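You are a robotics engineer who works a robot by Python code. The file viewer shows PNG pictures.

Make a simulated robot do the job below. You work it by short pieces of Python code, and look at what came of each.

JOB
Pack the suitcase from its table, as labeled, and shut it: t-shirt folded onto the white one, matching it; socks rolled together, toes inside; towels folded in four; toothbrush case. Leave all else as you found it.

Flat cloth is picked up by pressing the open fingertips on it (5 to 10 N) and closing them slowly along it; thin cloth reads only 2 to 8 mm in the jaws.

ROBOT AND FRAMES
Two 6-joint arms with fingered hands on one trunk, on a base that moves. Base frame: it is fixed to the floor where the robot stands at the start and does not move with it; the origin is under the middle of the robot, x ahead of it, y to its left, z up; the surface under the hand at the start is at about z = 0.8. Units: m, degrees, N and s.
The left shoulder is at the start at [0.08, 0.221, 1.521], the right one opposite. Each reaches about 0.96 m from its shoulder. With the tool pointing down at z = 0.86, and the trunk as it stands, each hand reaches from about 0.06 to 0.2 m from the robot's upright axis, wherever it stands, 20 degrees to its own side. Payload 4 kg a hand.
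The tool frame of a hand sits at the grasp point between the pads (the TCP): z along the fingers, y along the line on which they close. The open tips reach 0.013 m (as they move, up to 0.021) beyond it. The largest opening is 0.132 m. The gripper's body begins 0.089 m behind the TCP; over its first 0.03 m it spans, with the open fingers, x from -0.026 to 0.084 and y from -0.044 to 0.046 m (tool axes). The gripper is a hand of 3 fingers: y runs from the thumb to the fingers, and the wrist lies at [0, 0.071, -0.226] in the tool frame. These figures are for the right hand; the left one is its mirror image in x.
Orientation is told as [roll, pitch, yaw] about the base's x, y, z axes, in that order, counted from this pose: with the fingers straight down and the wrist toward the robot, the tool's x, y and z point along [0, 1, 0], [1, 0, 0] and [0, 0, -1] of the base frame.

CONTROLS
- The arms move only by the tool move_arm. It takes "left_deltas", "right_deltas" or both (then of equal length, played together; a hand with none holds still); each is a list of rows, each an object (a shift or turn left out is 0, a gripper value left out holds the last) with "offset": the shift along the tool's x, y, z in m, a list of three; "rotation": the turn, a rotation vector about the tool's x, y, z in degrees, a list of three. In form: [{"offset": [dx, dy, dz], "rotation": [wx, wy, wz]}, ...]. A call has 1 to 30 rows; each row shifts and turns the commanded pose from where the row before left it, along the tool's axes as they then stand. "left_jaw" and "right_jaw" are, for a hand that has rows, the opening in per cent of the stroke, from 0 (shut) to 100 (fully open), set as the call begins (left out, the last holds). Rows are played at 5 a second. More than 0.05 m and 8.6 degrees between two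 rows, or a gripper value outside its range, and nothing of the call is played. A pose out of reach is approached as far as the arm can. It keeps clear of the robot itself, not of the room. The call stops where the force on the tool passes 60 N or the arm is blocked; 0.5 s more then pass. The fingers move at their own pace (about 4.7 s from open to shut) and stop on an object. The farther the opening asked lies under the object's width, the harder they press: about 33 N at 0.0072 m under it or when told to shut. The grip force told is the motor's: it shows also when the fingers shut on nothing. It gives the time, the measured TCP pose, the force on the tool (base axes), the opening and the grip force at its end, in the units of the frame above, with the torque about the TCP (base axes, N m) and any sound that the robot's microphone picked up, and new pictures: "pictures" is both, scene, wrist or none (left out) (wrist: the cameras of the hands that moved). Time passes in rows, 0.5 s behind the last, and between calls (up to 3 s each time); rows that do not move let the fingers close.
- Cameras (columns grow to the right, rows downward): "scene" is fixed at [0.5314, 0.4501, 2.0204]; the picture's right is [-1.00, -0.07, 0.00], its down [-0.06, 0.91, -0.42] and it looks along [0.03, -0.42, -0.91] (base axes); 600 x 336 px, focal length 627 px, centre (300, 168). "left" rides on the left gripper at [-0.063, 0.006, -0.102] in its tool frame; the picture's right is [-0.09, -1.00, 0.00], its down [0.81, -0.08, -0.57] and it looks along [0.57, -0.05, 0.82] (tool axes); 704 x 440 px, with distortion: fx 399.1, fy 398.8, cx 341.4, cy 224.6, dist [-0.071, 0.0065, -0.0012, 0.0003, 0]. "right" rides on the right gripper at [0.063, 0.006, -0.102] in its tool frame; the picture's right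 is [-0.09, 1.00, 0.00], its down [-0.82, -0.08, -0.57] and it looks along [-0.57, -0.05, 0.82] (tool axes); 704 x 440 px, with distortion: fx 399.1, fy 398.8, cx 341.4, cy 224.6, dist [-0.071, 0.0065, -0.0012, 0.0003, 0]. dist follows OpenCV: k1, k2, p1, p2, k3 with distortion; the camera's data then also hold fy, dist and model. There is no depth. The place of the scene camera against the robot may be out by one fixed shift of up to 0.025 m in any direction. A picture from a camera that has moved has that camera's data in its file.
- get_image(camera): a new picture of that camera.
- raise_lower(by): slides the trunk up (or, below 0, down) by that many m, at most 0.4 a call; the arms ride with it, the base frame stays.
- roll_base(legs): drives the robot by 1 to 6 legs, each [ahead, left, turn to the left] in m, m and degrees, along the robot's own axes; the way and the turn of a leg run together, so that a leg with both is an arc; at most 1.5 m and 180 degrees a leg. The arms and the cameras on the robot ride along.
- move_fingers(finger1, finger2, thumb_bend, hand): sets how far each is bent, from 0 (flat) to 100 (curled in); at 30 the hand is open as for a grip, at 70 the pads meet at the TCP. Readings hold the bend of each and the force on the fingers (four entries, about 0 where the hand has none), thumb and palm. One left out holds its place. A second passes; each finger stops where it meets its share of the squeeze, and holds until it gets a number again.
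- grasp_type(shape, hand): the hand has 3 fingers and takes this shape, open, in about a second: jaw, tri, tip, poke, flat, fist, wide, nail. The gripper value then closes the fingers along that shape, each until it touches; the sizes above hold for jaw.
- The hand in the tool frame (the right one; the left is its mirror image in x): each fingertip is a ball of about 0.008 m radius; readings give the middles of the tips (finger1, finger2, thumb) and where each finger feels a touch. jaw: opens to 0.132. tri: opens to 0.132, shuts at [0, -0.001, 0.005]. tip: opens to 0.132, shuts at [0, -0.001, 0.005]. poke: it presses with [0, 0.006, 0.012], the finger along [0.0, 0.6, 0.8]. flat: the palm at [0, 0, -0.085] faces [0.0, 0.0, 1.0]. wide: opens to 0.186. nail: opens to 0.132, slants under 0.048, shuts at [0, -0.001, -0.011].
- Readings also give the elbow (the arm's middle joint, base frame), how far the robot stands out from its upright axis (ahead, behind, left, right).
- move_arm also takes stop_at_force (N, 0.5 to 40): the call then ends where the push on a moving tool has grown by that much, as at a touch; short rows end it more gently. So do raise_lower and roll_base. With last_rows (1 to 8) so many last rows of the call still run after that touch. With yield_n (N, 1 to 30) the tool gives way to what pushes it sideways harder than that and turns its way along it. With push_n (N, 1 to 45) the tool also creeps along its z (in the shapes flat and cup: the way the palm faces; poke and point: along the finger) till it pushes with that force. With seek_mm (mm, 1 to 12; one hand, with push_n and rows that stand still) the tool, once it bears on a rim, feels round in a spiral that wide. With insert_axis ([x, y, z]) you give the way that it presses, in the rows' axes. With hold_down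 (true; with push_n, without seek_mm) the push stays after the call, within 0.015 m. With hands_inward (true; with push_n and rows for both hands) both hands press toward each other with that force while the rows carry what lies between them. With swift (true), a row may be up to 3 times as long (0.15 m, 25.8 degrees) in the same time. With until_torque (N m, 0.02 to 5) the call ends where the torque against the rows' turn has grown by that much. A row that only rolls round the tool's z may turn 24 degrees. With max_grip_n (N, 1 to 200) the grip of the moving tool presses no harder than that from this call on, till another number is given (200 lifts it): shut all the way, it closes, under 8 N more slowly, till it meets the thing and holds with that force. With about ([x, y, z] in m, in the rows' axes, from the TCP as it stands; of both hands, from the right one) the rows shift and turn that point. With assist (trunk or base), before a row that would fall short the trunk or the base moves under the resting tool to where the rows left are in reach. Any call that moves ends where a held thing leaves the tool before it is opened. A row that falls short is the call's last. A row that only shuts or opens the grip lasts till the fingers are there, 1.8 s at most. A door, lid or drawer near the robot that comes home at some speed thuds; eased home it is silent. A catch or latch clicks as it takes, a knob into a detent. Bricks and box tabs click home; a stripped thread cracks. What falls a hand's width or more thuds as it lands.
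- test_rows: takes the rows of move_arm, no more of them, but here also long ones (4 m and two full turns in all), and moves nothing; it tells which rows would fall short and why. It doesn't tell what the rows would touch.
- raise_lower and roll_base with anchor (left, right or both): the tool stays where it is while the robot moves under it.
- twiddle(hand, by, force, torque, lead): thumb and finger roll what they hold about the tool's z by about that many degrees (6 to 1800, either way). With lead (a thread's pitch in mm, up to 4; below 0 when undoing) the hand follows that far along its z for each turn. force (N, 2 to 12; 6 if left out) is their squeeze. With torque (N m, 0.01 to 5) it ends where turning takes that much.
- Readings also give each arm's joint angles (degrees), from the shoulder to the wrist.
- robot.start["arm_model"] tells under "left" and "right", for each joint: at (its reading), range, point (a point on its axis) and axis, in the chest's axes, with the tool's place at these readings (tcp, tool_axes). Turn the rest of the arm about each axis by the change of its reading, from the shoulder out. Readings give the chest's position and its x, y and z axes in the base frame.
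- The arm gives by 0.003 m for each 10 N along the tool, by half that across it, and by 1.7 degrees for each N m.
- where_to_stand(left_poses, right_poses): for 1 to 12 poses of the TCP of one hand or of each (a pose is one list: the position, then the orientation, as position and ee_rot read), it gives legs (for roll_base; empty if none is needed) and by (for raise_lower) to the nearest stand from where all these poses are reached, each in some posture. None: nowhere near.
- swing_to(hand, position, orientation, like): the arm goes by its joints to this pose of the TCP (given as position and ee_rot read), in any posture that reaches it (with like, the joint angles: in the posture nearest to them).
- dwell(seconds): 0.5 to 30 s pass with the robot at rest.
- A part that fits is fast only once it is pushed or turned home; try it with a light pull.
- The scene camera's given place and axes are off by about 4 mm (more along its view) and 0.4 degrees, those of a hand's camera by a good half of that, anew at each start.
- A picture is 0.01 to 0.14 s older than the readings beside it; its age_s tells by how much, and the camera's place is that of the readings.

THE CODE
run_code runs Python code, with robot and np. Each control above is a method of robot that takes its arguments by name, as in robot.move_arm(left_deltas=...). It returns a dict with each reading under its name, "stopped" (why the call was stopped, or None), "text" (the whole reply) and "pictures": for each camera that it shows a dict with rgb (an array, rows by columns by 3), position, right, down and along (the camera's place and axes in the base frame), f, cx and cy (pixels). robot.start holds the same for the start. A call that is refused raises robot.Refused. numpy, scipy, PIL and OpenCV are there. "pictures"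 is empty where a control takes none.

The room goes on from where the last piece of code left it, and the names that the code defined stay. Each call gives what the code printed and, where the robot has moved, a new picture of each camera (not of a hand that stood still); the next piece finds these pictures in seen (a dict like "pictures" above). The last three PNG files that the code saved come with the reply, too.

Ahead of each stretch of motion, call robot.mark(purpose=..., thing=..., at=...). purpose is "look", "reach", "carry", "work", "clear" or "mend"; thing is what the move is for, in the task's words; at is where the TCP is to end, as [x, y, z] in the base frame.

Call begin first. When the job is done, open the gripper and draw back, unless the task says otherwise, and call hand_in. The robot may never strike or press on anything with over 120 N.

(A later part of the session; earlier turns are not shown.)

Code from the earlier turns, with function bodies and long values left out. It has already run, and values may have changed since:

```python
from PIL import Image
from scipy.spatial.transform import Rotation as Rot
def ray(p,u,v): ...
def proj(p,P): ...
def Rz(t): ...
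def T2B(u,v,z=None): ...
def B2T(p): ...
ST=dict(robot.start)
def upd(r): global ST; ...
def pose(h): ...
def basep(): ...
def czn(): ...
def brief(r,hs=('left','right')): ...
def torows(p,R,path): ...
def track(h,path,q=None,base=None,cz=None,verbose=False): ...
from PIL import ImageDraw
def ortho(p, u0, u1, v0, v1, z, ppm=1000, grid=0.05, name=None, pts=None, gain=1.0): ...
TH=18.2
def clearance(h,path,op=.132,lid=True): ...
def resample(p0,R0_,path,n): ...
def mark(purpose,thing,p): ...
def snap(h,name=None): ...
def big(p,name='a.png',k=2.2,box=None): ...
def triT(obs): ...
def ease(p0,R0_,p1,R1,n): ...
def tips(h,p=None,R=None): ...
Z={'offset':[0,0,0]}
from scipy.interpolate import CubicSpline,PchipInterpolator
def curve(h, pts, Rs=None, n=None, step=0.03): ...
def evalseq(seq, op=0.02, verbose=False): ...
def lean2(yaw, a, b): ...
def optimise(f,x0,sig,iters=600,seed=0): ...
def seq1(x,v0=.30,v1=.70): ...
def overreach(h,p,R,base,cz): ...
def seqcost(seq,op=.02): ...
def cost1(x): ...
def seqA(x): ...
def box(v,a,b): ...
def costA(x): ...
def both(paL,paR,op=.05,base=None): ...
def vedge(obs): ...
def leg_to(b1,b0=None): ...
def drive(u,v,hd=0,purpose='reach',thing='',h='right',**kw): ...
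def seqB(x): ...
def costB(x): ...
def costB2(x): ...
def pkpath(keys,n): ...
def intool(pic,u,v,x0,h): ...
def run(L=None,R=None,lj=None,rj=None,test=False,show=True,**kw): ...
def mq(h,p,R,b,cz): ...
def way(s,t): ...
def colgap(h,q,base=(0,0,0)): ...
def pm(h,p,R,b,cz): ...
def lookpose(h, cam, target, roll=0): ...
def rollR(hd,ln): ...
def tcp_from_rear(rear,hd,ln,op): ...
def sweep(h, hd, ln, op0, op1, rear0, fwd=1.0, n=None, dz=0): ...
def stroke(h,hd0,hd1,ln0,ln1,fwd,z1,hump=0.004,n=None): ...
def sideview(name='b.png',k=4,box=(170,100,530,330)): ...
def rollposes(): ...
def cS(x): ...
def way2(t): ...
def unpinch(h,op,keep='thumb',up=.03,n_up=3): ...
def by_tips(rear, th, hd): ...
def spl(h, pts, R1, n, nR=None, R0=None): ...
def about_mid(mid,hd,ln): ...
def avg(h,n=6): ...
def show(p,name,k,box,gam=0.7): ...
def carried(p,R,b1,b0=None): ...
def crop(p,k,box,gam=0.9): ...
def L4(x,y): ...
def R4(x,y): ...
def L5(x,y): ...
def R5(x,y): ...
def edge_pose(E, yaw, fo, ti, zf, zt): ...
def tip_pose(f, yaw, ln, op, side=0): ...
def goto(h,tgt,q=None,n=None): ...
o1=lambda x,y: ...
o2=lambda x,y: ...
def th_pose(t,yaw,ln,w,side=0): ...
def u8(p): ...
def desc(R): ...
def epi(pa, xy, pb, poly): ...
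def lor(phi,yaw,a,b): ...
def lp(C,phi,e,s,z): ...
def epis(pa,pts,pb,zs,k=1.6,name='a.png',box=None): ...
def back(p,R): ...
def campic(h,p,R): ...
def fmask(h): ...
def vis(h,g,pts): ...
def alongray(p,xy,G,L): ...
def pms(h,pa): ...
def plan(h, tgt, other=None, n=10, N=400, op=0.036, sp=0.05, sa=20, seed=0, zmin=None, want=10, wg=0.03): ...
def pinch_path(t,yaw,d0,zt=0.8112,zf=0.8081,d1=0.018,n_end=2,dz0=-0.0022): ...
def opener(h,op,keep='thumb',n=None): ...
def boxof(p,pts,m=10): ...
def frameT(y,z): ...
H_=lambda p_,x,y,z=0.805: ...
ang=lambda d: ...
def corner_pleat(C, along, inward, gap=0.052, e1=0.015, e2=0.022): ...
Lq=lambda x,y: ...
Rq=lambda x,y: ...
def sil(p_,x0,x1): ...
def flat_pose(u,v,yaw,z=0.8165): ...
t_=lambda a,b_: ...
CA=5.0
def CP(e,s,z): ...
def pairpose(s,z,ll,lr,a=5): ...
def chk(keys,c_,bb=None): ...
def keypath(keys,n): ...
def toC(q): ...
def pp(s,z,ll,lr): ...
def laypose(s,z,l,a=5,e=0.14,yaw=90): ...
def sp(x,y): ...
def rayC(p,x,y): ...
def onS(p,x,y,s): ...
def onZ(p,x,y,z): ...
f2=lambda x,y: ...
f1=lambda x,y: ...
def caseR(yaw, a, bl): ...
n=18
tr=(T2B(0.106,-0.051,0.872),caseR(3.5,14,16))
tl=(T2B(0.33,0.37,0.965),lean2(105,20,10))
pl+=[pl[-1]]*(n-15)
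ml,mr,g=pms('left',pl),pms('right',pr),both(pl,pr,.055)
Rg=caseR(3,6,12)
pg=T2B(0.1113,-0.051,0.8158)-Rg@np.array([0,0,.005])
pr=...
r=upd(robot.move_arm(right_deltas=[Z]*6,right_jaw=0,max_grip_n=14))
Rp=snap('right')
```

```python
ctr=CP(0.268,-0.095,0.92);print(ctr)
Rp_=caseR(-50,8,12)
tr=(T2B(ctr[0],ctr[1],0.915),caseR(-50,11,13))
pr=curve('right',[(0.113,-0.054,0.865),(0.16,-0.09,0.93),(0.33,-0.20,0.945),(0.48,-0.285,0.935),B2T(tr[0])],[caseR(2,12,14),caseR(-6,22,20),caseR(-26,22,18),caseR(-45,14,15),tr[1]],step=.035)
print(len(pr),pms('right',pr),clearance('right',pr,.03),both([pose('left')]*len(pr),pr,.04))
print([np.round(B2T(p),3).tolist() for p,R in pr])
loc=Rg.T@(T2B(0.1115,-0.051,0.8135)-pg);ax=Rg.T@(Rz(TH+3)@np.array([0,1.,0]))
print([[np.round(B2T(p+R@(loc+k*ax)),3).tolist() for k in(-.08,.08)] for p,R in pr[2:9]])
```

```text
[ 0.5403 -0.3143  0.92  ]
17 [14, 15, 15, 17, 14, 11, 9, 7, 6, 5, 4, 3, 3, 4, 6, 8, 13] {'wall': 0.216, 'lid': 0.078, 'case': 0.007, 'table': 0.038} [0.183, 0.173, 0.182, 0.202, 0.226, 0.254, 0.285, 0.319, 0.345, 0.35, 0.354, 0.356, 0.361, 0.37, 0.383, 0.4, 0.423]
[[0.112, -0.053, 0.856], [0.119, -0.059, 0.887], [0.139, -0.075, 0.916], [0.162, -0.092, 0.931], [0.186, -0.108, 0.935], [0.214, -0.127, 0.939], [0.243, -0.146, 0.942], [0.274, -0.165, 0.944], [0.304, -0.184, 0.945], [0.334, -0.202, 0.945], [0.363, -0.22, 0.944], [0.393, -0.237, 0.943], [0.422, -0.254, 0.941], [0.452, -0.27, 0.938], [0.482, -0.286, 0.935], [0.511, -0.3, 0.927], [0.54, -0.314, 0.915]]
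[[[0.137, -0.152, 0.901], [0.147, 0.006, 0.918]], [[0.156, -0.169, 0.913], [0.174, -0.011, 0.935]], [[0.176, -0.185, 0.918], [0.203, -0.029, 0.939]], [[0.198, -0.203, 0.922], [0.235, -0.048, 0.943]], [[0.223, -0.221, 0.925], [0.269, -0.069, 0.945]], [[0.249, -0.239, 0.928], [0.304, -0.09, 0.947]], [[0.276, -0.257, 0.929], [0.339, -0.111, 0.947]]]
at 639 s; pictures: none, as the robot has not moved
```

```python
prC=curve('right',[(0.113,-0.054,0.865),(0.16,-0.085,0.925),(0.33,-0.19,0.94),(0.48,-0.28,0.93),B2T(tr[0])],[caseR(2,13,14),caseR(-7,26,19),caseR(-32,32,20),caseR(-48,20,16),tr[1]],step=.035)
print(len(prC),pms('right',prC),clearance('right',prC,.03))
print([[np.round(B2T(p+R@(loc+k*ax)),3).tolist() for k in(-.08,.08)] for p,R in prC[2:9]])
mark('carry','toothbrush case',prC[-1][0]);r=run(None,prC[:2]);print(r['right_finger forces'])
Rp=snap('right');big(u8(Rp),'r.png',1.3)
```

```text
17 [15, 17, 19, 23, 22, 21, 21, 21, 21, 20, 17, 15, 13, 12, 12, 11, 13] {'wall': 0.216, 'lid': 0.078, 'case': 0.007, 'table': 0.037}
[[[0.137, -0.15, 0.899], [0.149, 0.009, 0.914]], [[0.156, -0.165, 0.909], [0.178, -0.007, 0.93]], [[0.175, -0.179, 0.914], [0.209, -0.024, 0.934]], [[0.197, -0.196, 0.918], [0.243, -0.044, 0.938]], [[0.222, -0.213, 0.92], [0.278, -0.064, 0.941]], [[0.248, -0.23, 0.922], [0.315, -0.086, 0.944]], [[0.273, -0.246, 0.922], [0.351, -0.108, 0.945]]]
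t 640.3 stopped None base [-0.084, -0.1117, 18.6] cz 1.5004
  right T [ 0.12   -0.0592  0.8856] rpy [15.5, -16.5, 15.5] F [-0.6, 0.6, -1.2] open 0.0223 grip 14.2 q [-48.8, -22.1, 0.0, 114.4, 26.7, -97.2, 46.4]
[7.0, 6.0, 0.0, 0.0, 13.0, 0.0]
at 640 s; pictures: scene, right, r.png
```

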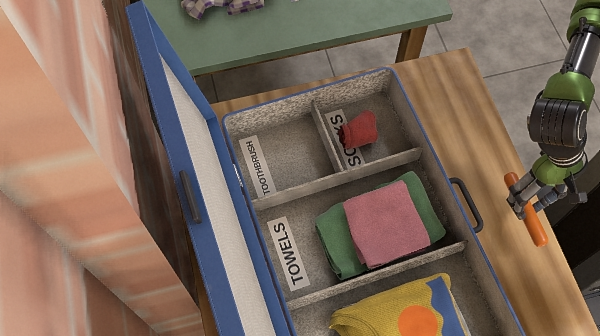

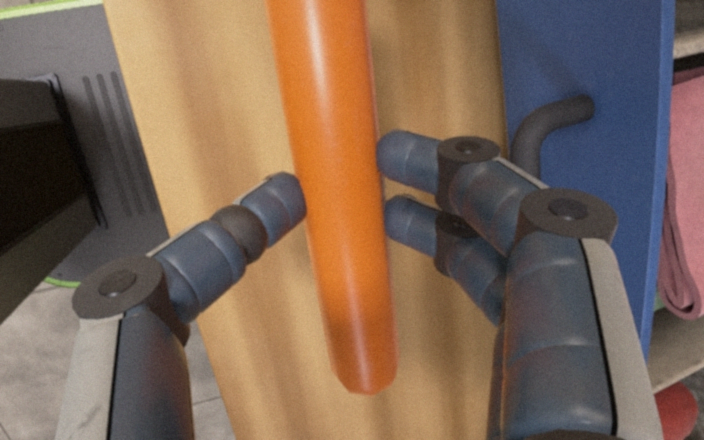

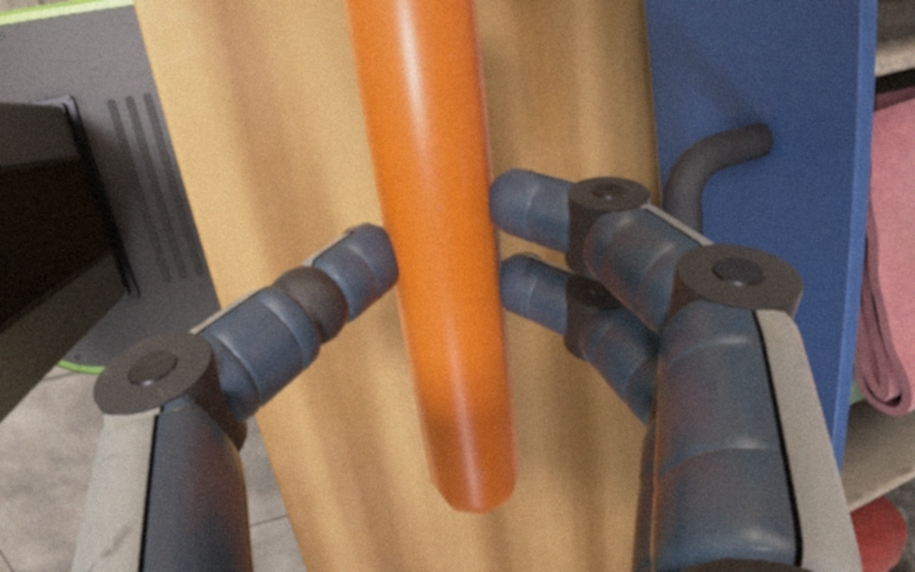

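```python
pr=[(p+[0,0,.009*np.sin(np.pi*min(1,(i+2)/12))],R) for i,(p,R) in enumerate(prC[2:])]
print(pms('right',pr))
r=run(None,pr);print(r['right_finger forces'])
Rp=avg('right',2);big(u8(Rp),'r.png',1.4);S=avg('scene',3);show(S,'s.png',5,(200,60,400,230))
ortho(u8(Rp),0.40,0.68,-0.45,-0.18,0.806,3000,.02,'o.png',pts=[B2T(pose('right')[0]+pose('right')[1]@(loc+k*ax)) for k in(-.08,0,.08)])
```

```text
[19, 22, 21, 20, 19, 19, 20, 19, 17, 15, 13, 12, 12, 11, 13]
t 644.0 stopped None base [-0.084, -0.1117, 18.6] cz 1.5004
  right T [ 0.54   -0.3138  0.9148] rpy [13.3, -10.8, -32.9] F [-0.2, 1.0, 0.1] open 0.0229 grip 14.0 q [7.4, 28.3, 0.0, 60.7, 28.7, -102.5, 41.0]
[6.6, 7.2, 0.0, 0.1, 13.9, 0.0]
at 644 s; pictures: scene, right, r.png, s.png, o.png
```

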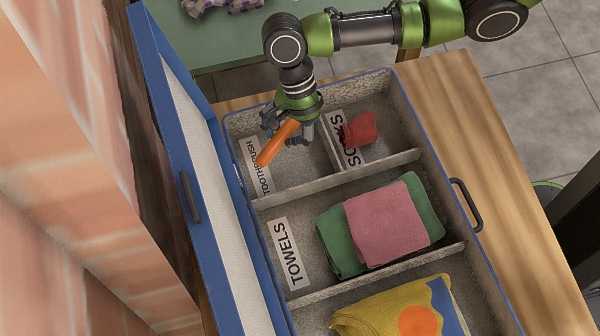

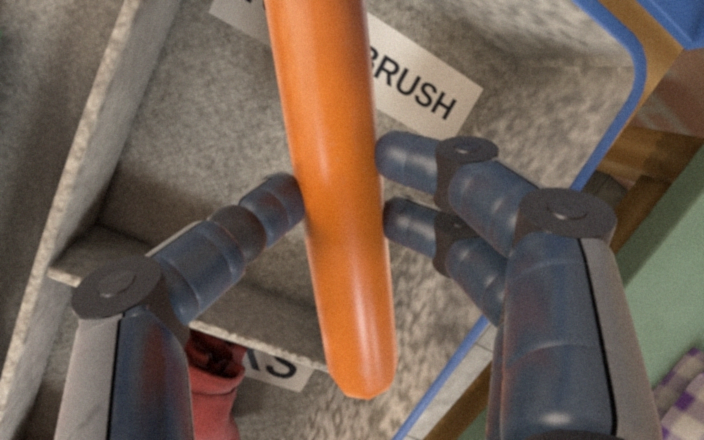

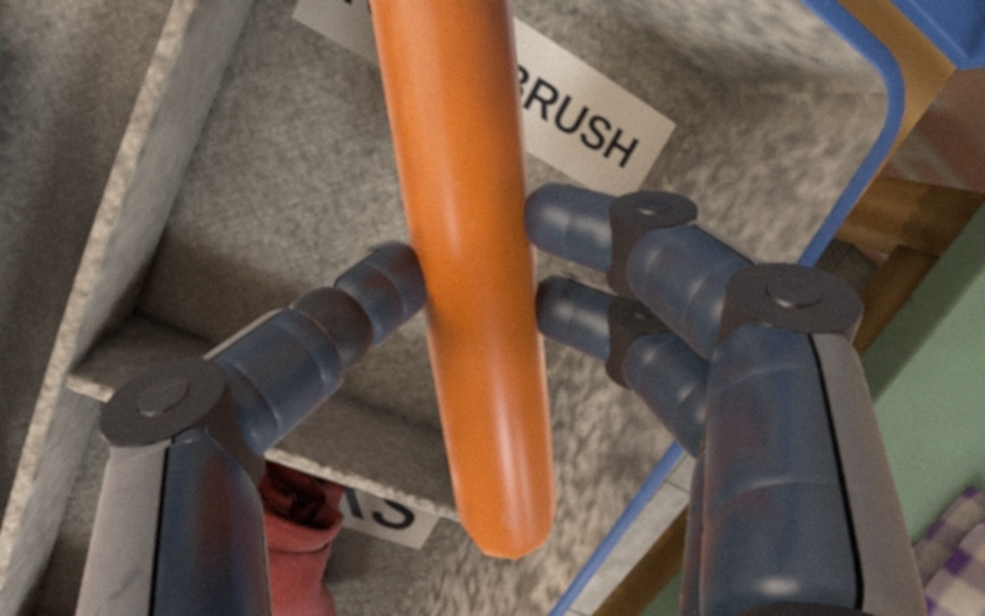

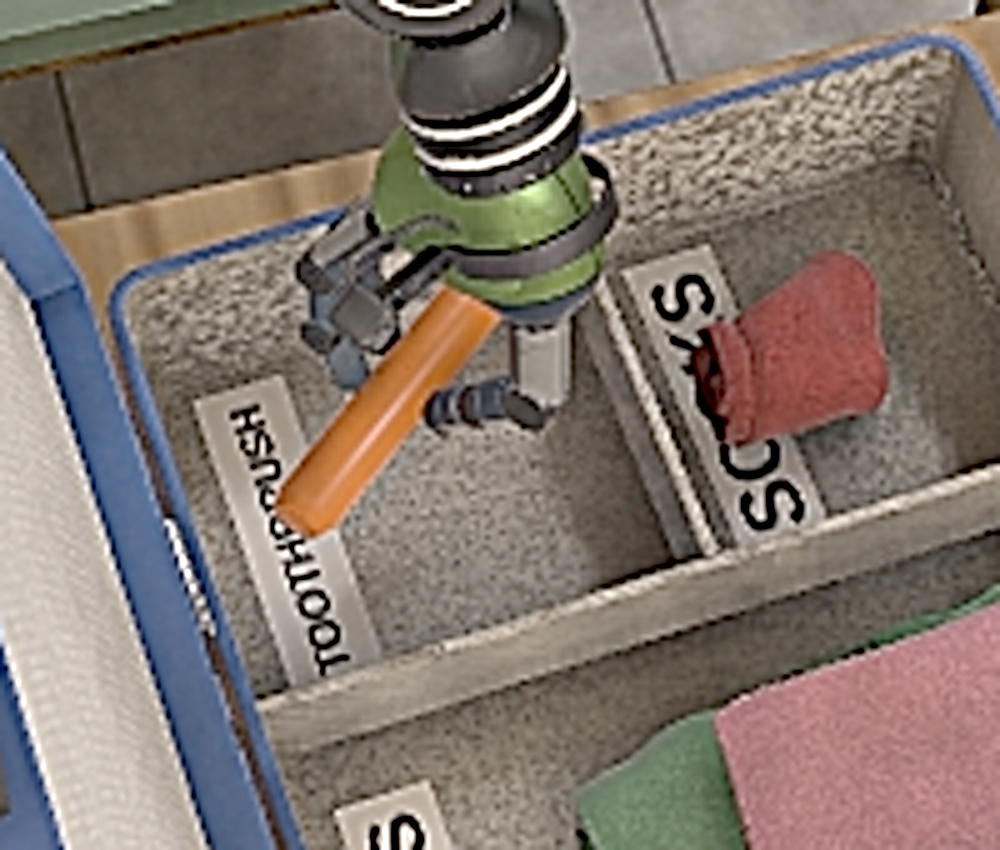

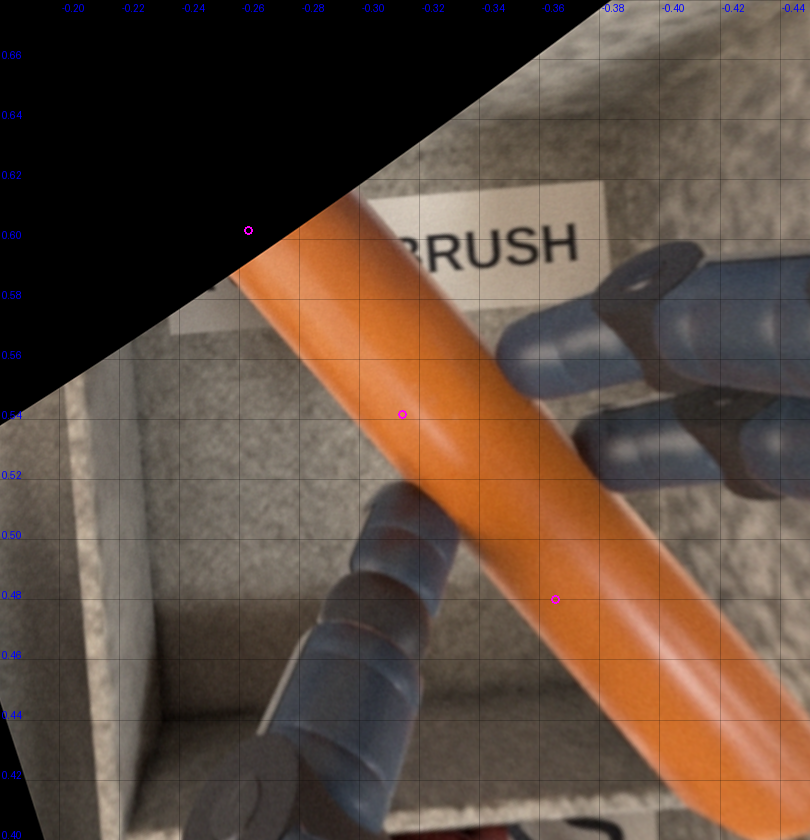

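```python
Rf=caseR(-50,6.5,12);pf=T2B(0.540,-0.314,0.8255)
mark('carry','toothbrush case',pf)
r=upd(robot.raise_lower(by=-0.052));brief(r,['right'])
pr=resample(*pose('right'),[(pf+[0,0,.010],Rf)],3);print(pms('right',pr+[(pf,Rf)]))
r=run(None,pr)
pr=[(pf+[0,0,z],Rf) for z in(.006,.003,.0,-.002,-.004)]
r=run(None,pr,stop_at_force=3);print(r['right_finger forces'],tips('right'))
Rp=avg('right',2);big(u8(Rp),'r.png',1.4)
```

```text
t 645.1 stopped None base [-0.084, -0.1117, 18.6] cz 1.4485
  right T [ 0.5405 -0.3134  0.8631] rpy [13.3, -10.8, -32.8] F [0.1, 0.8, 0.7] open 0.0226 grip 13.3 q [7.3, 28.4, 0.0, 60.8, 28.7, -102.5, 41.0]
[13, 14, 14, 11]
t 646.4 stopped None base [-0.084, -0.1117, 18.6] cz 1.4486
  right T [ 0.5399 -0.314   0.8349] rpy [12.0, -6.6, -32.6] F [0.4, 0.8, 0.2] open 0.0226 grip 14.5 q [8.2, 33.1, 0.0, 47.8, 30.0, -99.3, 37.9]
t 647.9 stopped stopped in row 5 (right hand): the force on the tool changed by as much as was asked; the commanded pose now lies on the row's line, as far along as the tool got base [-0.084, -0.1117, 18.6] cz 1.4486
  right T [ 0.5403 -0.3142  0.8267] rpy [12.0, -6.6, -32.7] F [-0.2, 0.7, 1.4] open 0.0229 grip 14.3 q [8.2, 33.8, 0.0, 45.1, 29.8, -97.6, 36.9]
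[7.8, 7.0, 0.0, 0.0, 14.9, 0.0] [[ 0.5628 -0.3209  0.8267]
 [ 0.5443 -0.3357  0.8226]
 [ 0.5299 -0.2999  0.8211]]
at 648 s; pictures: scene, right, left, r.png
```

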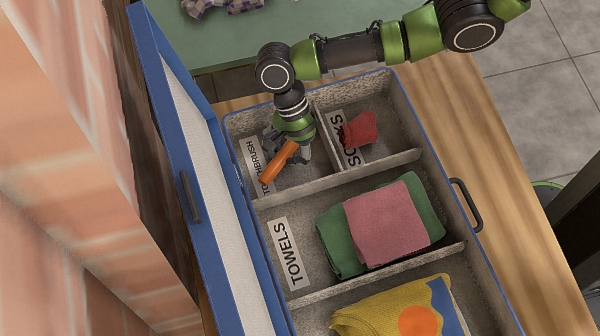

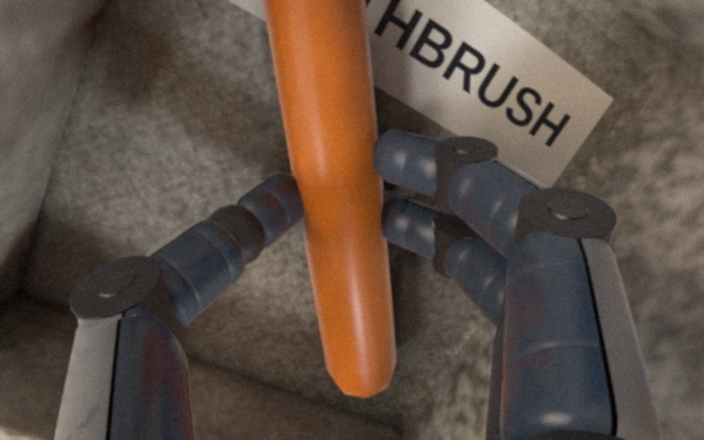

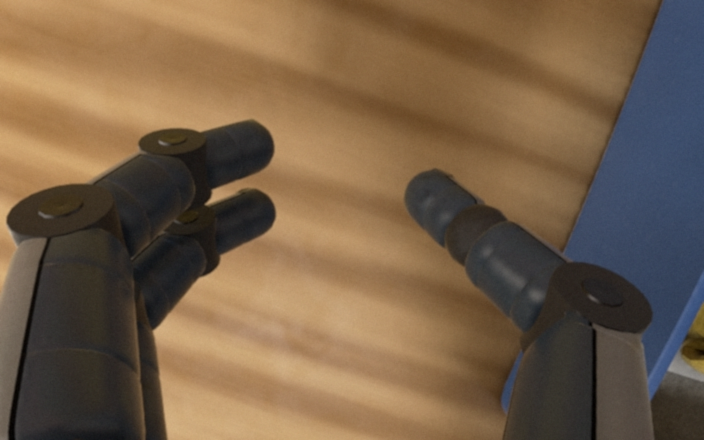

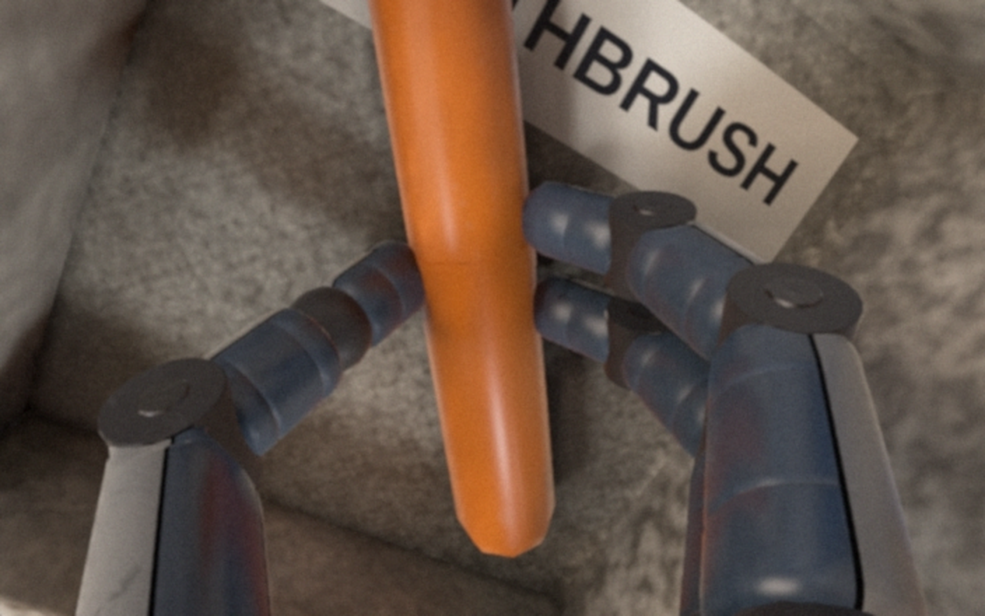

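```python
mark('clear','toothbrush case',pose('right')[0]+[0,0,.125])
r=upd(robot.move_arm(right_deltas=[Z]*4,right_jaw=38));brief(r,['right'])
r=upd(robot.raise_lower(by=0.125));brief(r)
b=basep();cz=czn()
Rp=avg('right',2);RpA=Rp;big(u8(Rp),'r.png',1.4);S=avg('scene',3);show(S,'s.png',4,(200,60,500,336))
```

```text
t 650.6 stopped None base [-0.084, -0.1117, 18.6] cz 1.4486
  right T [ 0.5394 -0.314   0.8268] rpy [12.0, -6.7, -32.7] F [0.3, 0.8, 0.3] open 0.0499 grip 0.2 q [8.2, 33.5, 0.0, 45.7, 29.8, -97.7, 37.0]
t 652.7 stopped None base [-0.084, -0.1117, 18.6] cz 1.5745
  left T [0.3318 0.3699 1.0355] rpy [-22.0, -4.1, 124.0] F [-0.6, 1.0, -1.2] open 0.04 grip 0.0 q [43.8, -1.0, 0.0, 105.9, 42.3, -102.5, 63.5]
  right T [ 0.5397 -0.3143  0.9514] rpy [12.0, -6.6, -32.6] F [0.4, 0.4, 0.3] open 0.0499 grip 0.1 q [8.2, 33.7, 0.0, 45.1, 29.8, -97.5, 36.8]
at 653 s; pictures: scene, right, left, r.png, s.png
```

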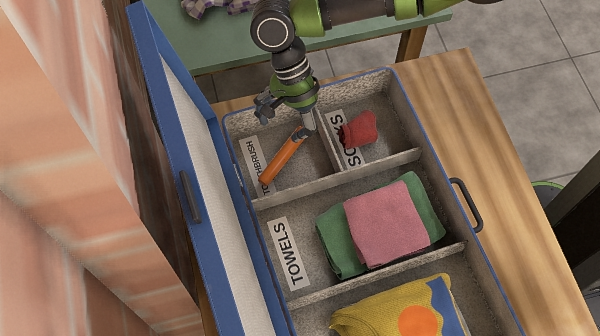

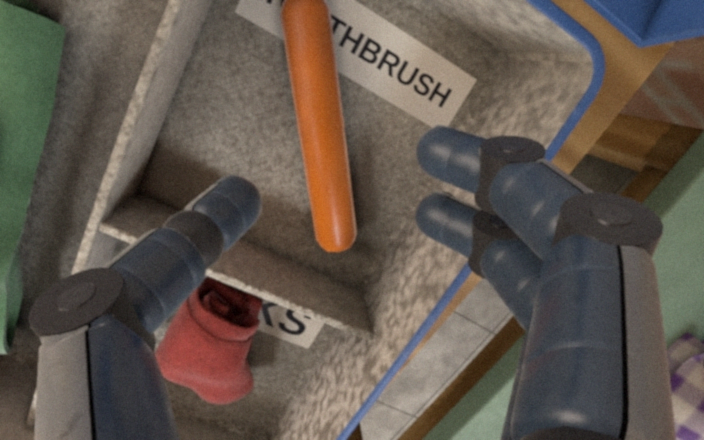

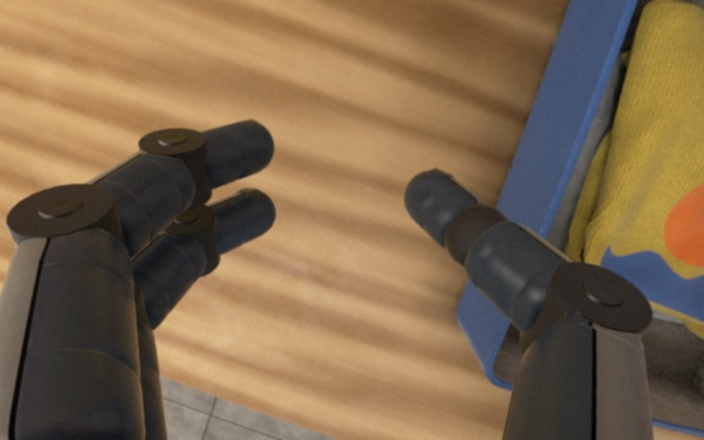

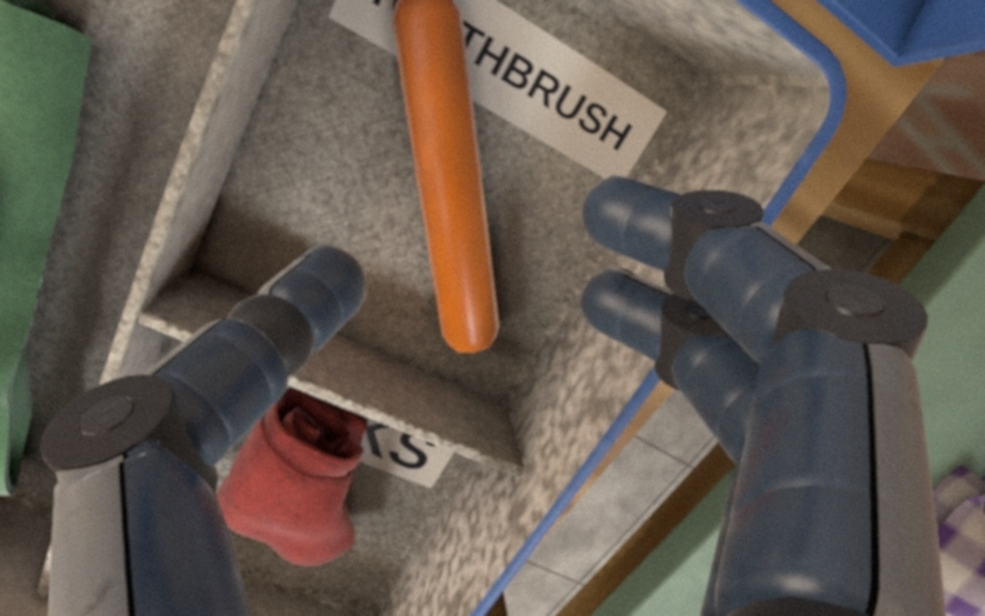

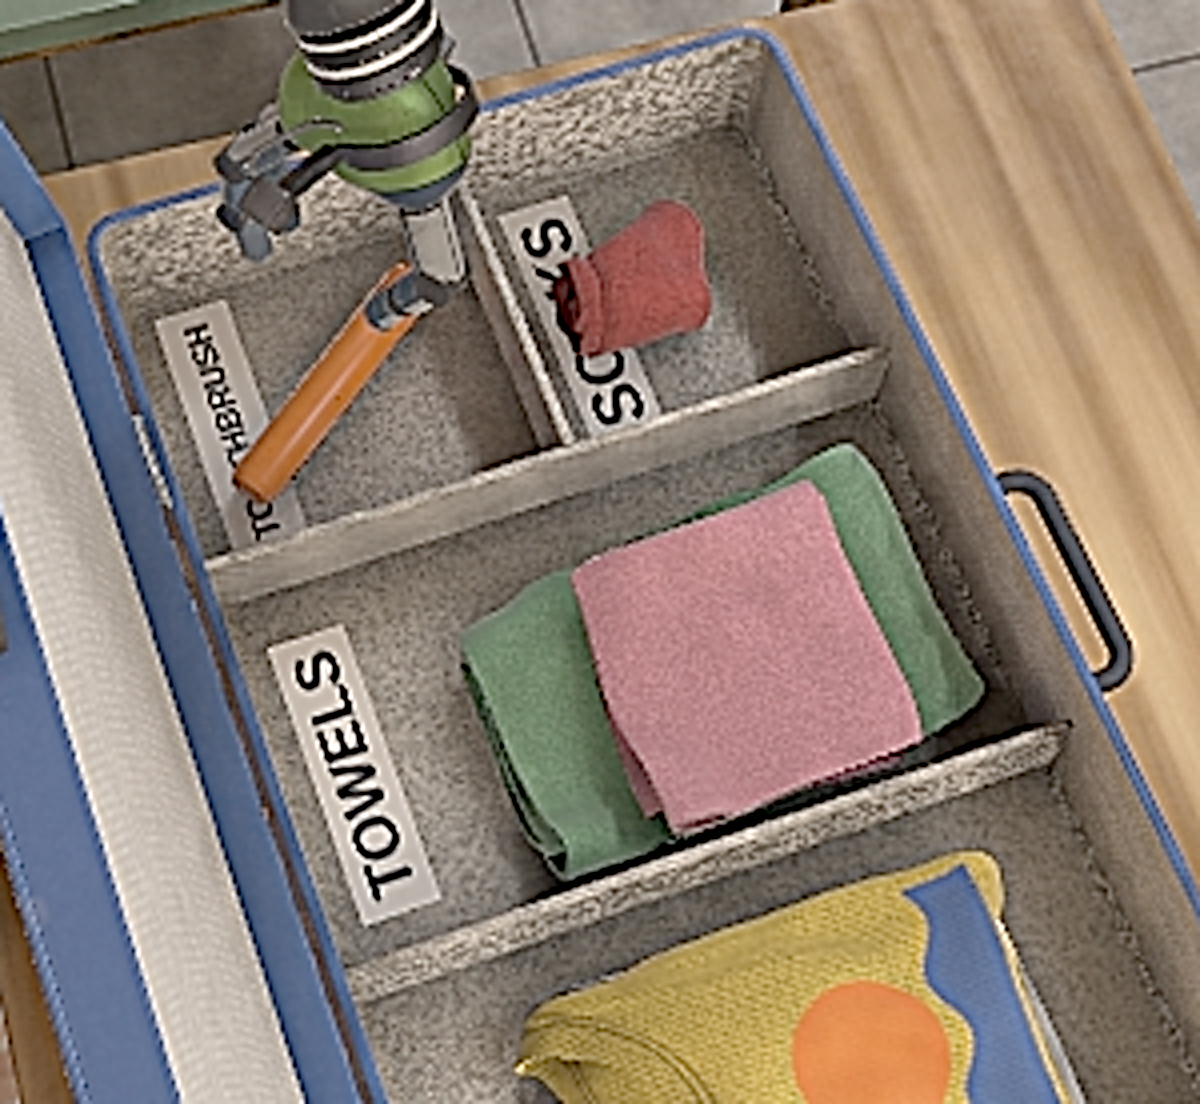

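```python
show(RpA,'r.png',6,(540,0,704,120),0.7)
X,e=triT([(S,*f2(742,812)),(RpA,642,47)]);print(np.round(toC(X),4),e)
X,e=triT([(S,200+222/4-.4,60+302/4-.4),(RpA,666/1.4,112/1.4)]);print('label corner',np.round(toC(X),4),e,onZ(S,200+222/4-.4,60+302/4-.4,.806),onZ(RpA,666/1.4,112/1.4,.806))
HE,HZ,LL=0.375,0.895,0.39
def LP(th,r,n,s=0.143):  # lid angle, radial from the front wall's outer face, normal from the rim plane
    t=np.radians(th);return np.array([HE-(LL+r)*np.cos(t)+n*np.sin(t),s,HZ+(LL+r)*np.sin(t)+n*np.cos(t)])
def HR(phi,yaw=0): return Rz(CA+yaw)@lean2(0,90-phi,0)
for th in (100,90,80,70,60,50,40,30,20,10,0):
    q=LP(th,-.005,.012);p=T2B(*CP(*q))
    print(th,np.round(CP(*q),3),[(phi,int(pm('right',p,HR(phi),b,cz))) for phi in(15,25,35,45,55,65)])
```

```text
[ 0.375 -0.191  0.897] [0.0001, 0.0001]
label corner [ 0.318 -0.115  0.924] [0.0073, 0.0073] [ 0.3031 -0.1694  0.806 ] [ 0.3412 -0.1687  0.806 ]
100 [ 0.704 -0.061  1.272] [(15, 35), (25, 24), (35, 15), (45, 10), (55, 2), (65, -43)]
90 [ 0.638 -0.067  1.28 ] [(15, 26), (25, 15), (35, 5), (45, -2), (55, -7), (65, -10)]
80 [ 0.571 -0.073  1.276] [(15, 22), (25, 9), (35, -1), (45, -9), (55, -16), (65, -21)]
70 [ 0.506 -0.078  1.261] [(15, 20), (25, 7), (35, -4), (45, -14), (55, -22), (65, -28)]
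60 [ 0.445 -0.084  1.234] [(15, 21), (25, 8), (35, -4), (45, -15), (55, -23), (65, -31)]
50 [ 0.389 -0.089  1.198] [(15, 19), (25, 12), (35, 0), (45, -12), (55, -21), (65, -29)]
40 [ 0.34  -0.093  1.152] [(15, 20), (25, 18), (35, 6), (45, -5), (55, -15), (65, -24)]
30 [ 0.3   -0.096  1.098] [(15, 25), (25, 22), (35, 16), (45, 4), (55, -6), (65, -16)]
20 [ 0.27  -0.099  1.038] [(15, 30), (25, 29), (35, 26), (45, 15), (55, 3), (65, -6)]
10 [ 0.25  -0.101  0.974] [(15, 29), (25, 31), (35, 35), (45, 26), (55, 15), (65, 4)]
0 [ 0.243 -0.101  0.907] [(15, 28), (25, 31), (35, 35), (45, 34), (55, 26), (65, 15)]
at 653 s; pictures: r.png
```

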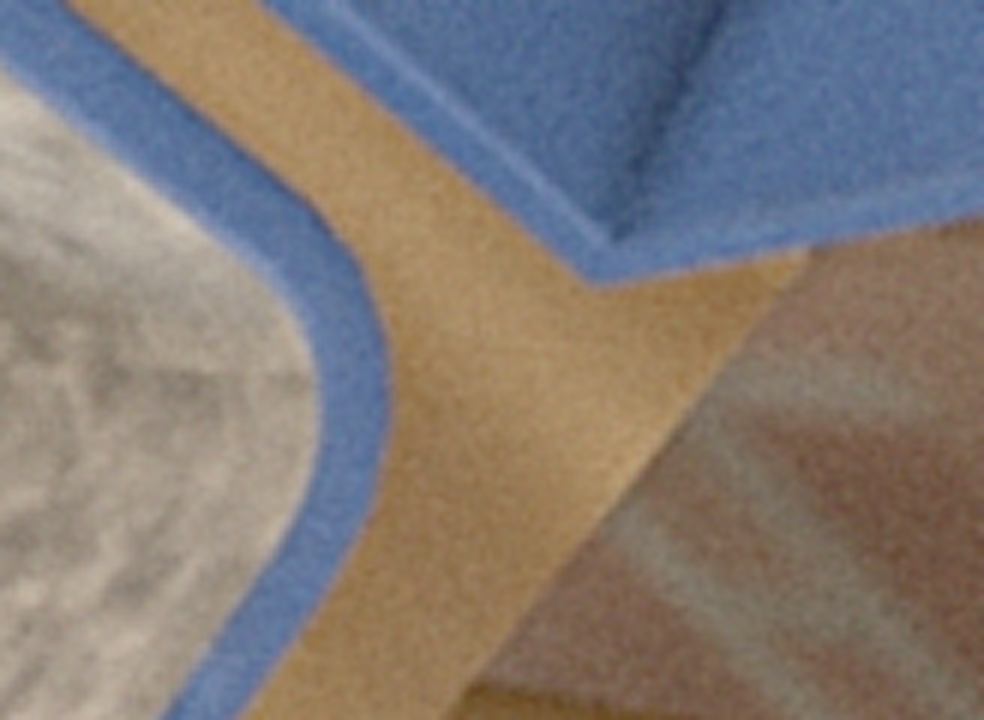

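```python
p,R=pose('right')
def onX(pic,x,y,X):
    o=R.T@(np.array(pic['position'])-p);d=R.T@ray(pic,x,y);return (o+d*(X-o[0])/d[0]).round(4)
print(ST['right_fingertips'],ST['right_bend'])
for nm,(x,y,X) in dict(ttip=(235,202,0),tdj=(196,222,.004),tkn=(77,295,.010),ftip=(445,153,.012),fdj=(512,150,.021),fkn=(613,216,.022),tb=(75,440,0),fb=(590,440,.012)).items(): print(nm,onX(RpA,x,y,X))
show(RpA,'r.png',2.0,(0,90,704,440),0.6)
```

```text
[[0.0113, 0.033, 0.0056], [-0.0118, 0.0326, 0.0044], [0.0004, -0.0339, 0.0042]] [55.0, 55.0, 55.0]
ttip [ 0.     -0.0343  0.0054]
tdj [ 0.004  -0.0411 -0.0106]
tkn [ 0.01   -0.0553 -0.0443]
ftip [0.012  0.0309 0.0029]
fdj [ 0.021   0.042  -0.0167]
fkn [ 0.022   0.0489 -0.047 ]
tb [ 0.     -0.0466 -0.0704]
fb [ 0.012   0.0316 -0.0794]
at 653 s; pictures: r.png
```

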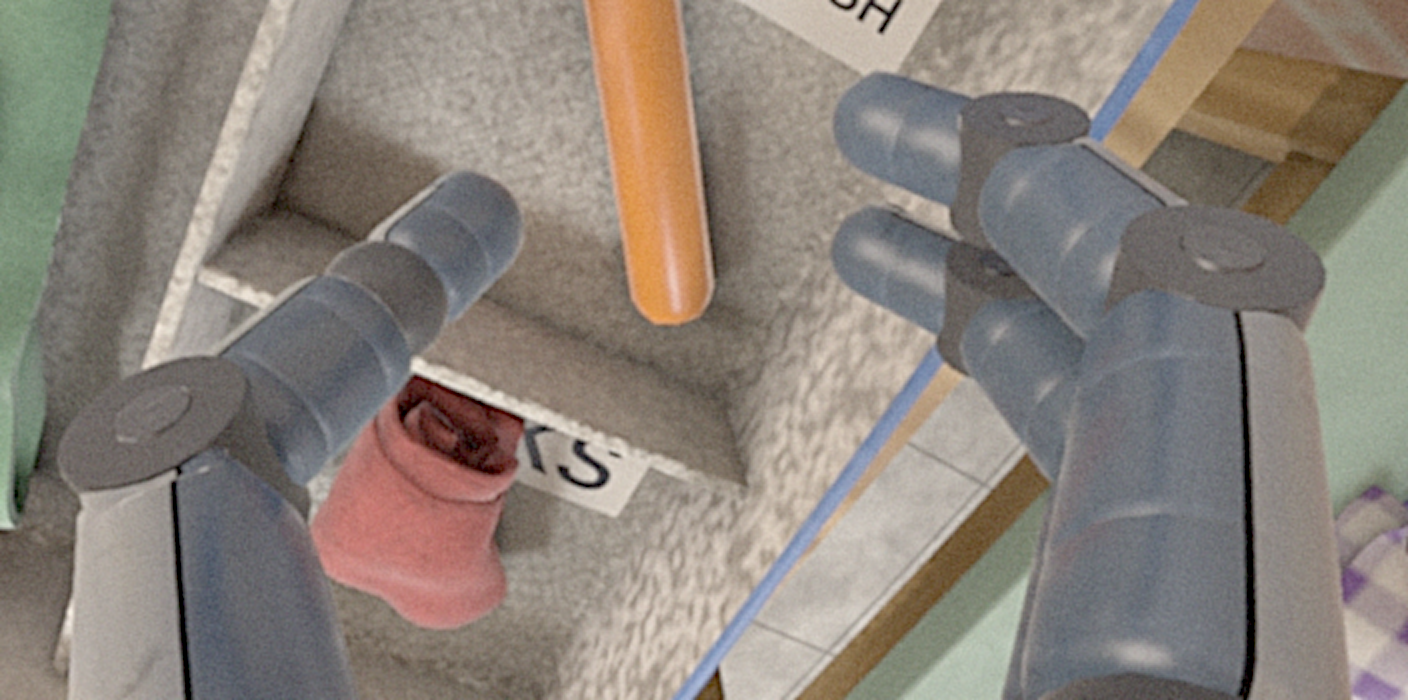

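```python
HE,HZ,LL=0.372,0.893,0.394
FT=np.array([0,.0328,.005]);TT=np.array([0,-.0339,.0042])
def PHI(th): return float(PchipInterpolator([0,60,70,80,90,100],[24,24,24,26.5,34,45])(np.clip(th,0,100)))
def fpose(th,r,n,phi=None,s=0.143): R=HR(PHI(th) if phi is None else phi);return T2B(*CP(*LP(th,r,n,s)))-R@FT,R
def tpose(th,r,n,phi=None,s=0.143): R=HR(PHI(th) if phi is None else phi);return T2B(*CP(*LP(th,r,n,s)))-R@TT,R
pre=fpose(99.6,.042,-.03,phi=36)
print(B2T(pre[0]))
n=16
prU=spl('right',[(0.555,-0.20,1.13),B2T(pre[0])],pre[1],n,nR=12)
print(pms('right',prU),clearance('right',prU,.05),[clearance('right',[x],.05)['lid'] for x in prU],both([pose('left')]*n,prU,.05),track('right',prU))
arcp=[fpose(99.6,.035,.03),fpose(99.6,.012,.028)]+[fpose(t,.012,.027) for t in(95,90,85,80,75,70,65)]+[tpose(t,-.02,-.005) for t in(60,55,50,45,40,35,30,25,20,15,10,5,2)]+[tpose(0,.012,.003),tpose(0,.04,.003)]
print(pms('right',arcp),both([pose('left')]*len(arcp),arcp,.05),track('right',prU+arcp))
```

```text
[ 0.6429 -0.0664  1.3043]
[14, 11, 9, 7, 5, 4, 4, 3, 3, 4, 4, 5, 4, 3, 2, 2] {'wall': 0.094, 'lid': 0.046, 'case': 0.065, 'table': 0.155} [0.082, 0.085, 0.087, 0.09, 0.091, 0.092, 0.092, 0.091, 0.088, 0.084, 0.078, 0.072, 0.063, 0.054, 0.046, 0.048] [0.421, 0.405, 0.392, 0.382, 0.373, 0.365, 0.359, 0.352, 0.347, 0.342, 0.337, 0.333, 0.332, 0.333, 0.334, 0.338] {'margin': np.float64(2.5), 'jump': np.float64(10.0), 'umax': np.float64(0.723), 'q': array([ -22.,   43.,   83.,   -4., -113.,   15.])}
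[6, 8, 6, 5, 6, 7, 8, 8, 8, 7, 9, 12, 15, 18, 19, 21, 25, 29, 33, 32, 32, 32, 29, 27] [0.387, 0.378, 0.347, 0.324, 0.31, 0.302, 0.296, 0.291, 0.286, 0.283, 0.277, 0.268, 0.256, 0.239, 0.222, 0.209, 0.199, 0.193, 0.191, 0.194, 0.201, 0.207, 0.203, 0.201] {'margin': np.float64(2.5), 'jump': np.float64(26.1), 'umax': np.float64(0.777), 'q': array([-72., -26.,  99., -26., -65.,  77.])}
at 653 s; pictures: none, as the robot has not moved
```

```python
pre=fpose(99.6,.040,-.03,phi=29)
prU=spl('right',[(0.555,-0.20,1.13),B2T(pre[0])],pre[1],n,nR=11)
m=pms('right',prU);print(m,[clearance('right',[x],.05)['lid'] for x in prU])
print(robot.test_rows(right_deltas=torows(*pose('right'),prU[1::3]+[prU[-1]]+arcp))['text'])
```

```text
[14, 12, 10, 9, 9, 9, 9, 10, 12, 13, 15, 13, 12, 11, 10, 9] [0.082, 0.085, 0.088, 0.091, 0.093, 0.095, 0.095, 0.094, 0.092, 0.088, 0.083, 0.074, 0.065, 0.055, 0.046, 0.047]
every row is in reach
right fingertips at the last pose, as now bent (base frame): [[0.235, -0.019, 0.959], [0.244, -0.041, 0.959], [0.214, -0.041, 0.898]]
at 653 s; pictures: scene
```

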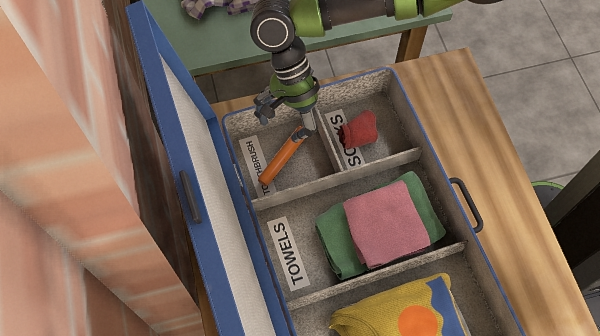

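```python
mark('reach','suitcase lid',pre[0]);r=run(None,prU)
RpB=avg('right',3);show(RpB,'r.png',1.7,(0,0,704,440),0.8);S=avg('scene',4);show(S,'s.png',6,(140,120,310,280),0.7)
```

```text
t 657.3 stopped None base [-0.084, -0.1117, 18.6] cz 1.5745
  right T [ 0.6462 -0.0674  1.301 ] rpy [0.3, -60.8, 23.1] F [-0.9, 0.6, 0.0] open 0.0499 grip 0.2 q [-22.6, 37.8, 0.0, 88.5, -6.3, -106.1, 14.8]
at 657 s; pictures: scene, right, r.png, s.png
```

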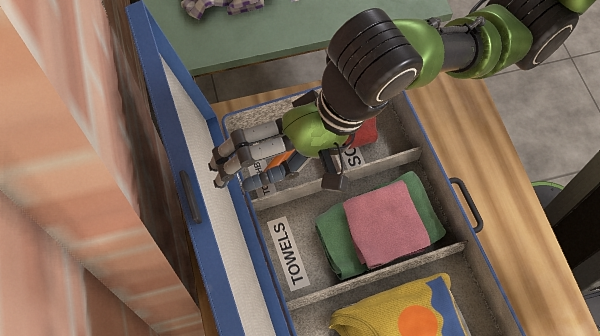

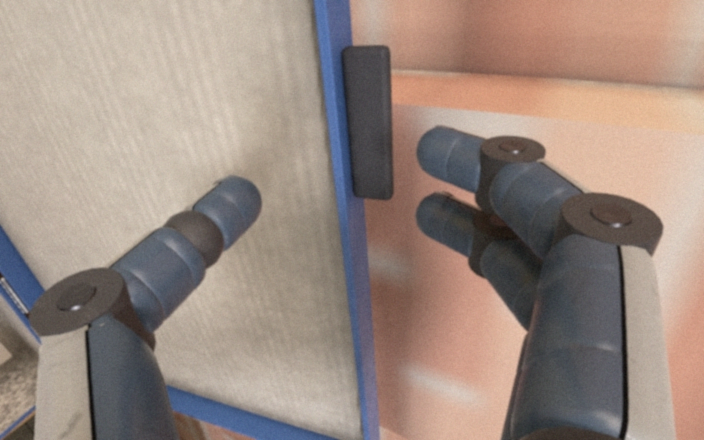

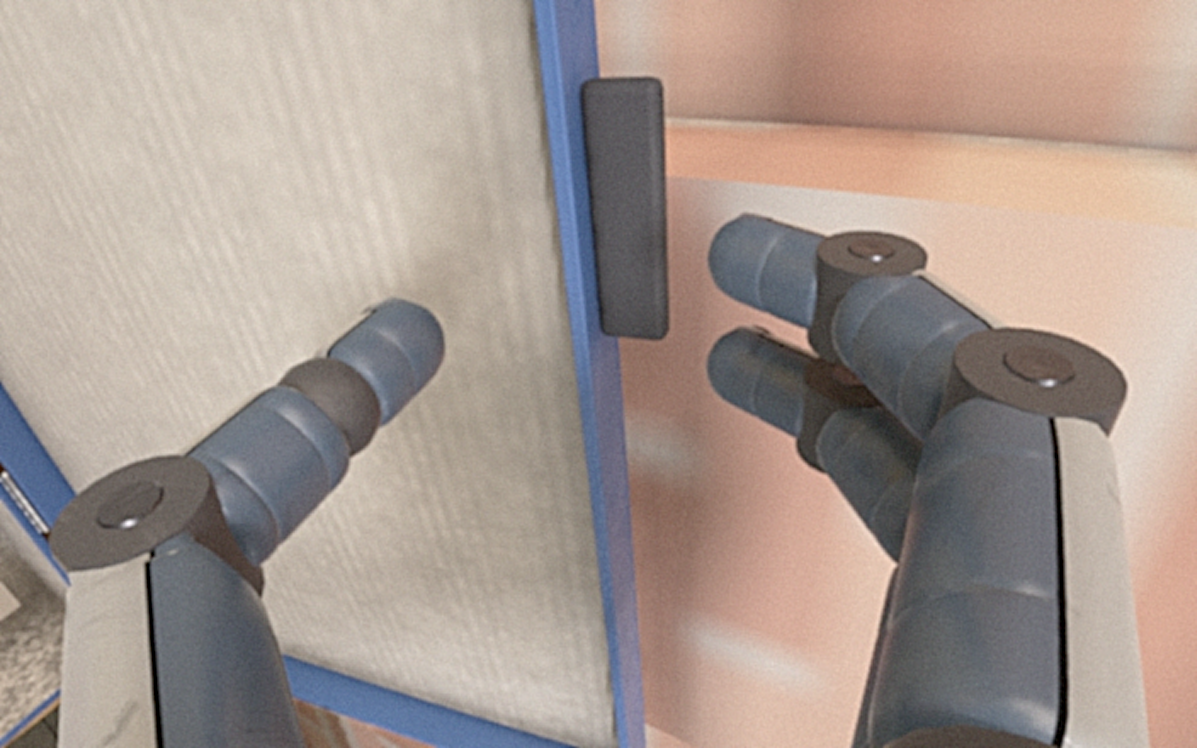

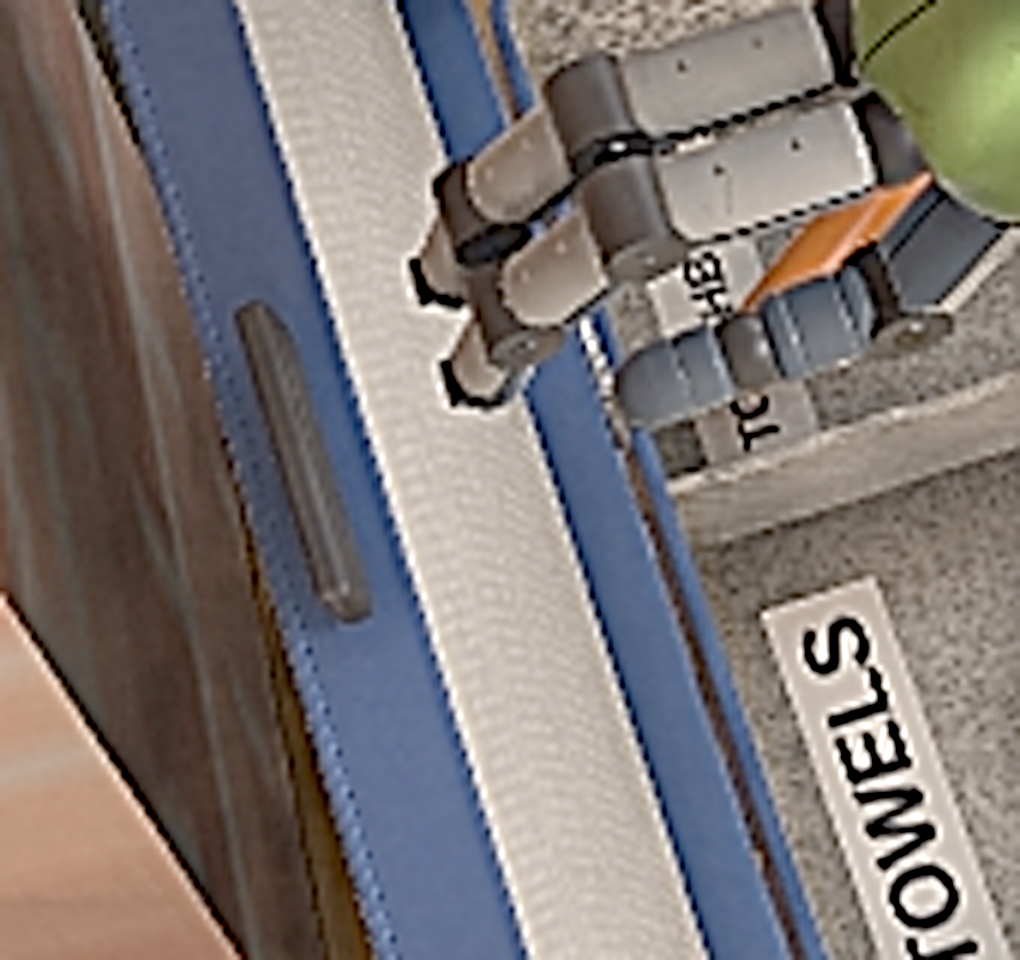

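```python
def toL(q,th=99.6):
    t=np.radians(th);d=np.array([q[0]-HE,q[2]-HZ]);return np.array([d@[-np.cos(t),np.sin(t)]-LL,d@[np.sin(t),np.cos(t)],q[1]]).round(4)
hh=lambda x,y:((x+.5)/1.7-.5,(y+.5)/1.7-.5)
for nm,a_,b_ in (('Lbase',(517,822),(582,80)),('Ltop',(476,790),(657,77)),('Rbase',(385,350),(603,335)),('Rtop',(333,303),(662,338))):
    X,e=triT([(S,*f1(*a_)),(RpB,*hh(*b_))]);print(nm,np.round(toC(X),4),toL(toC(X)),e)
def onE(p,x,y,e): a,d=rayC(p,x,y);return a+d*(e-a[0])/d[0]
for nm,pts,e_ in (('rim outer',((553,0),(573,250),(597,500),(628,740)),.440),('rim inner',((533,0),(556,250),(585,500),(617,740)),.4395),('back',((597,0),(620,350),(635,550),(645,740)),.4675)):
    print(nm,[toL(onE(RpB,*hh(*q),e_)).tolist() for q in pts])
# model overlay
I=Image.fromarray(u8(RpB)['rgb']).resize((1408,880),Image.LANCZOS);d=ImageDraw.Draw(I)
for (r_,n_,s0,s1,c) in((0,0,-.191,.25,'red'),(0,.028,-.191,.25,'yellow'),(0,.011,.108,.178,'lime'),(.018,.011,.108,.178,'lime'),(.018,.018,.108,.178,'cyan')):
    P=np.array([T2B(*CP(*LP(99.6,r_,n_,s))) for s in np.linspace(s0,s1,20)]);d.line([tuple((x+.5)*2) for x in proj(RpB,P)],fill=c)
I.save('o.png')
```

```text
Lbase [0.451 0.173 1.274] [-0.0052  0.0144  0.173 ] [0.001, 0.001]
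Ltop [0.454 0.174 1.291] [0.0121 0.0145 0.174 ] [0.0005, 0.0005]
Rbase [0.45  0.105 1.274] [-0.0053  0.0134  0.105 ] [0.0014, 0.0014]
Rtop [0.454 0.105 1.29 ] [0.0111 0.0146 0.105 ] [0.0017, 0.0017]
rim outer [[-0.0066, 0.0034, 0.1921], [-0.0081, 0.0037, 0.1365], [-0.0094, 0.0039, 0.0499], [-0.0071, 0.0035, -0.1044]]
rim inner [[-0.0111, 0.0037, 0.1922], [-0.0128, 0.004, 0.1361], [-0.0137, 0.0041, 0.0485], [-0.0127, 0.004, -0.1081]]
back [[-0.0067, 0.0313, 0.1888], [-0.0075, 0.0315, 0.0898], [-0.007, 0.0314, -0.0041], [-0.0088, 0.0317, -0.1597]]
at 657 s; pictures: o.png
```

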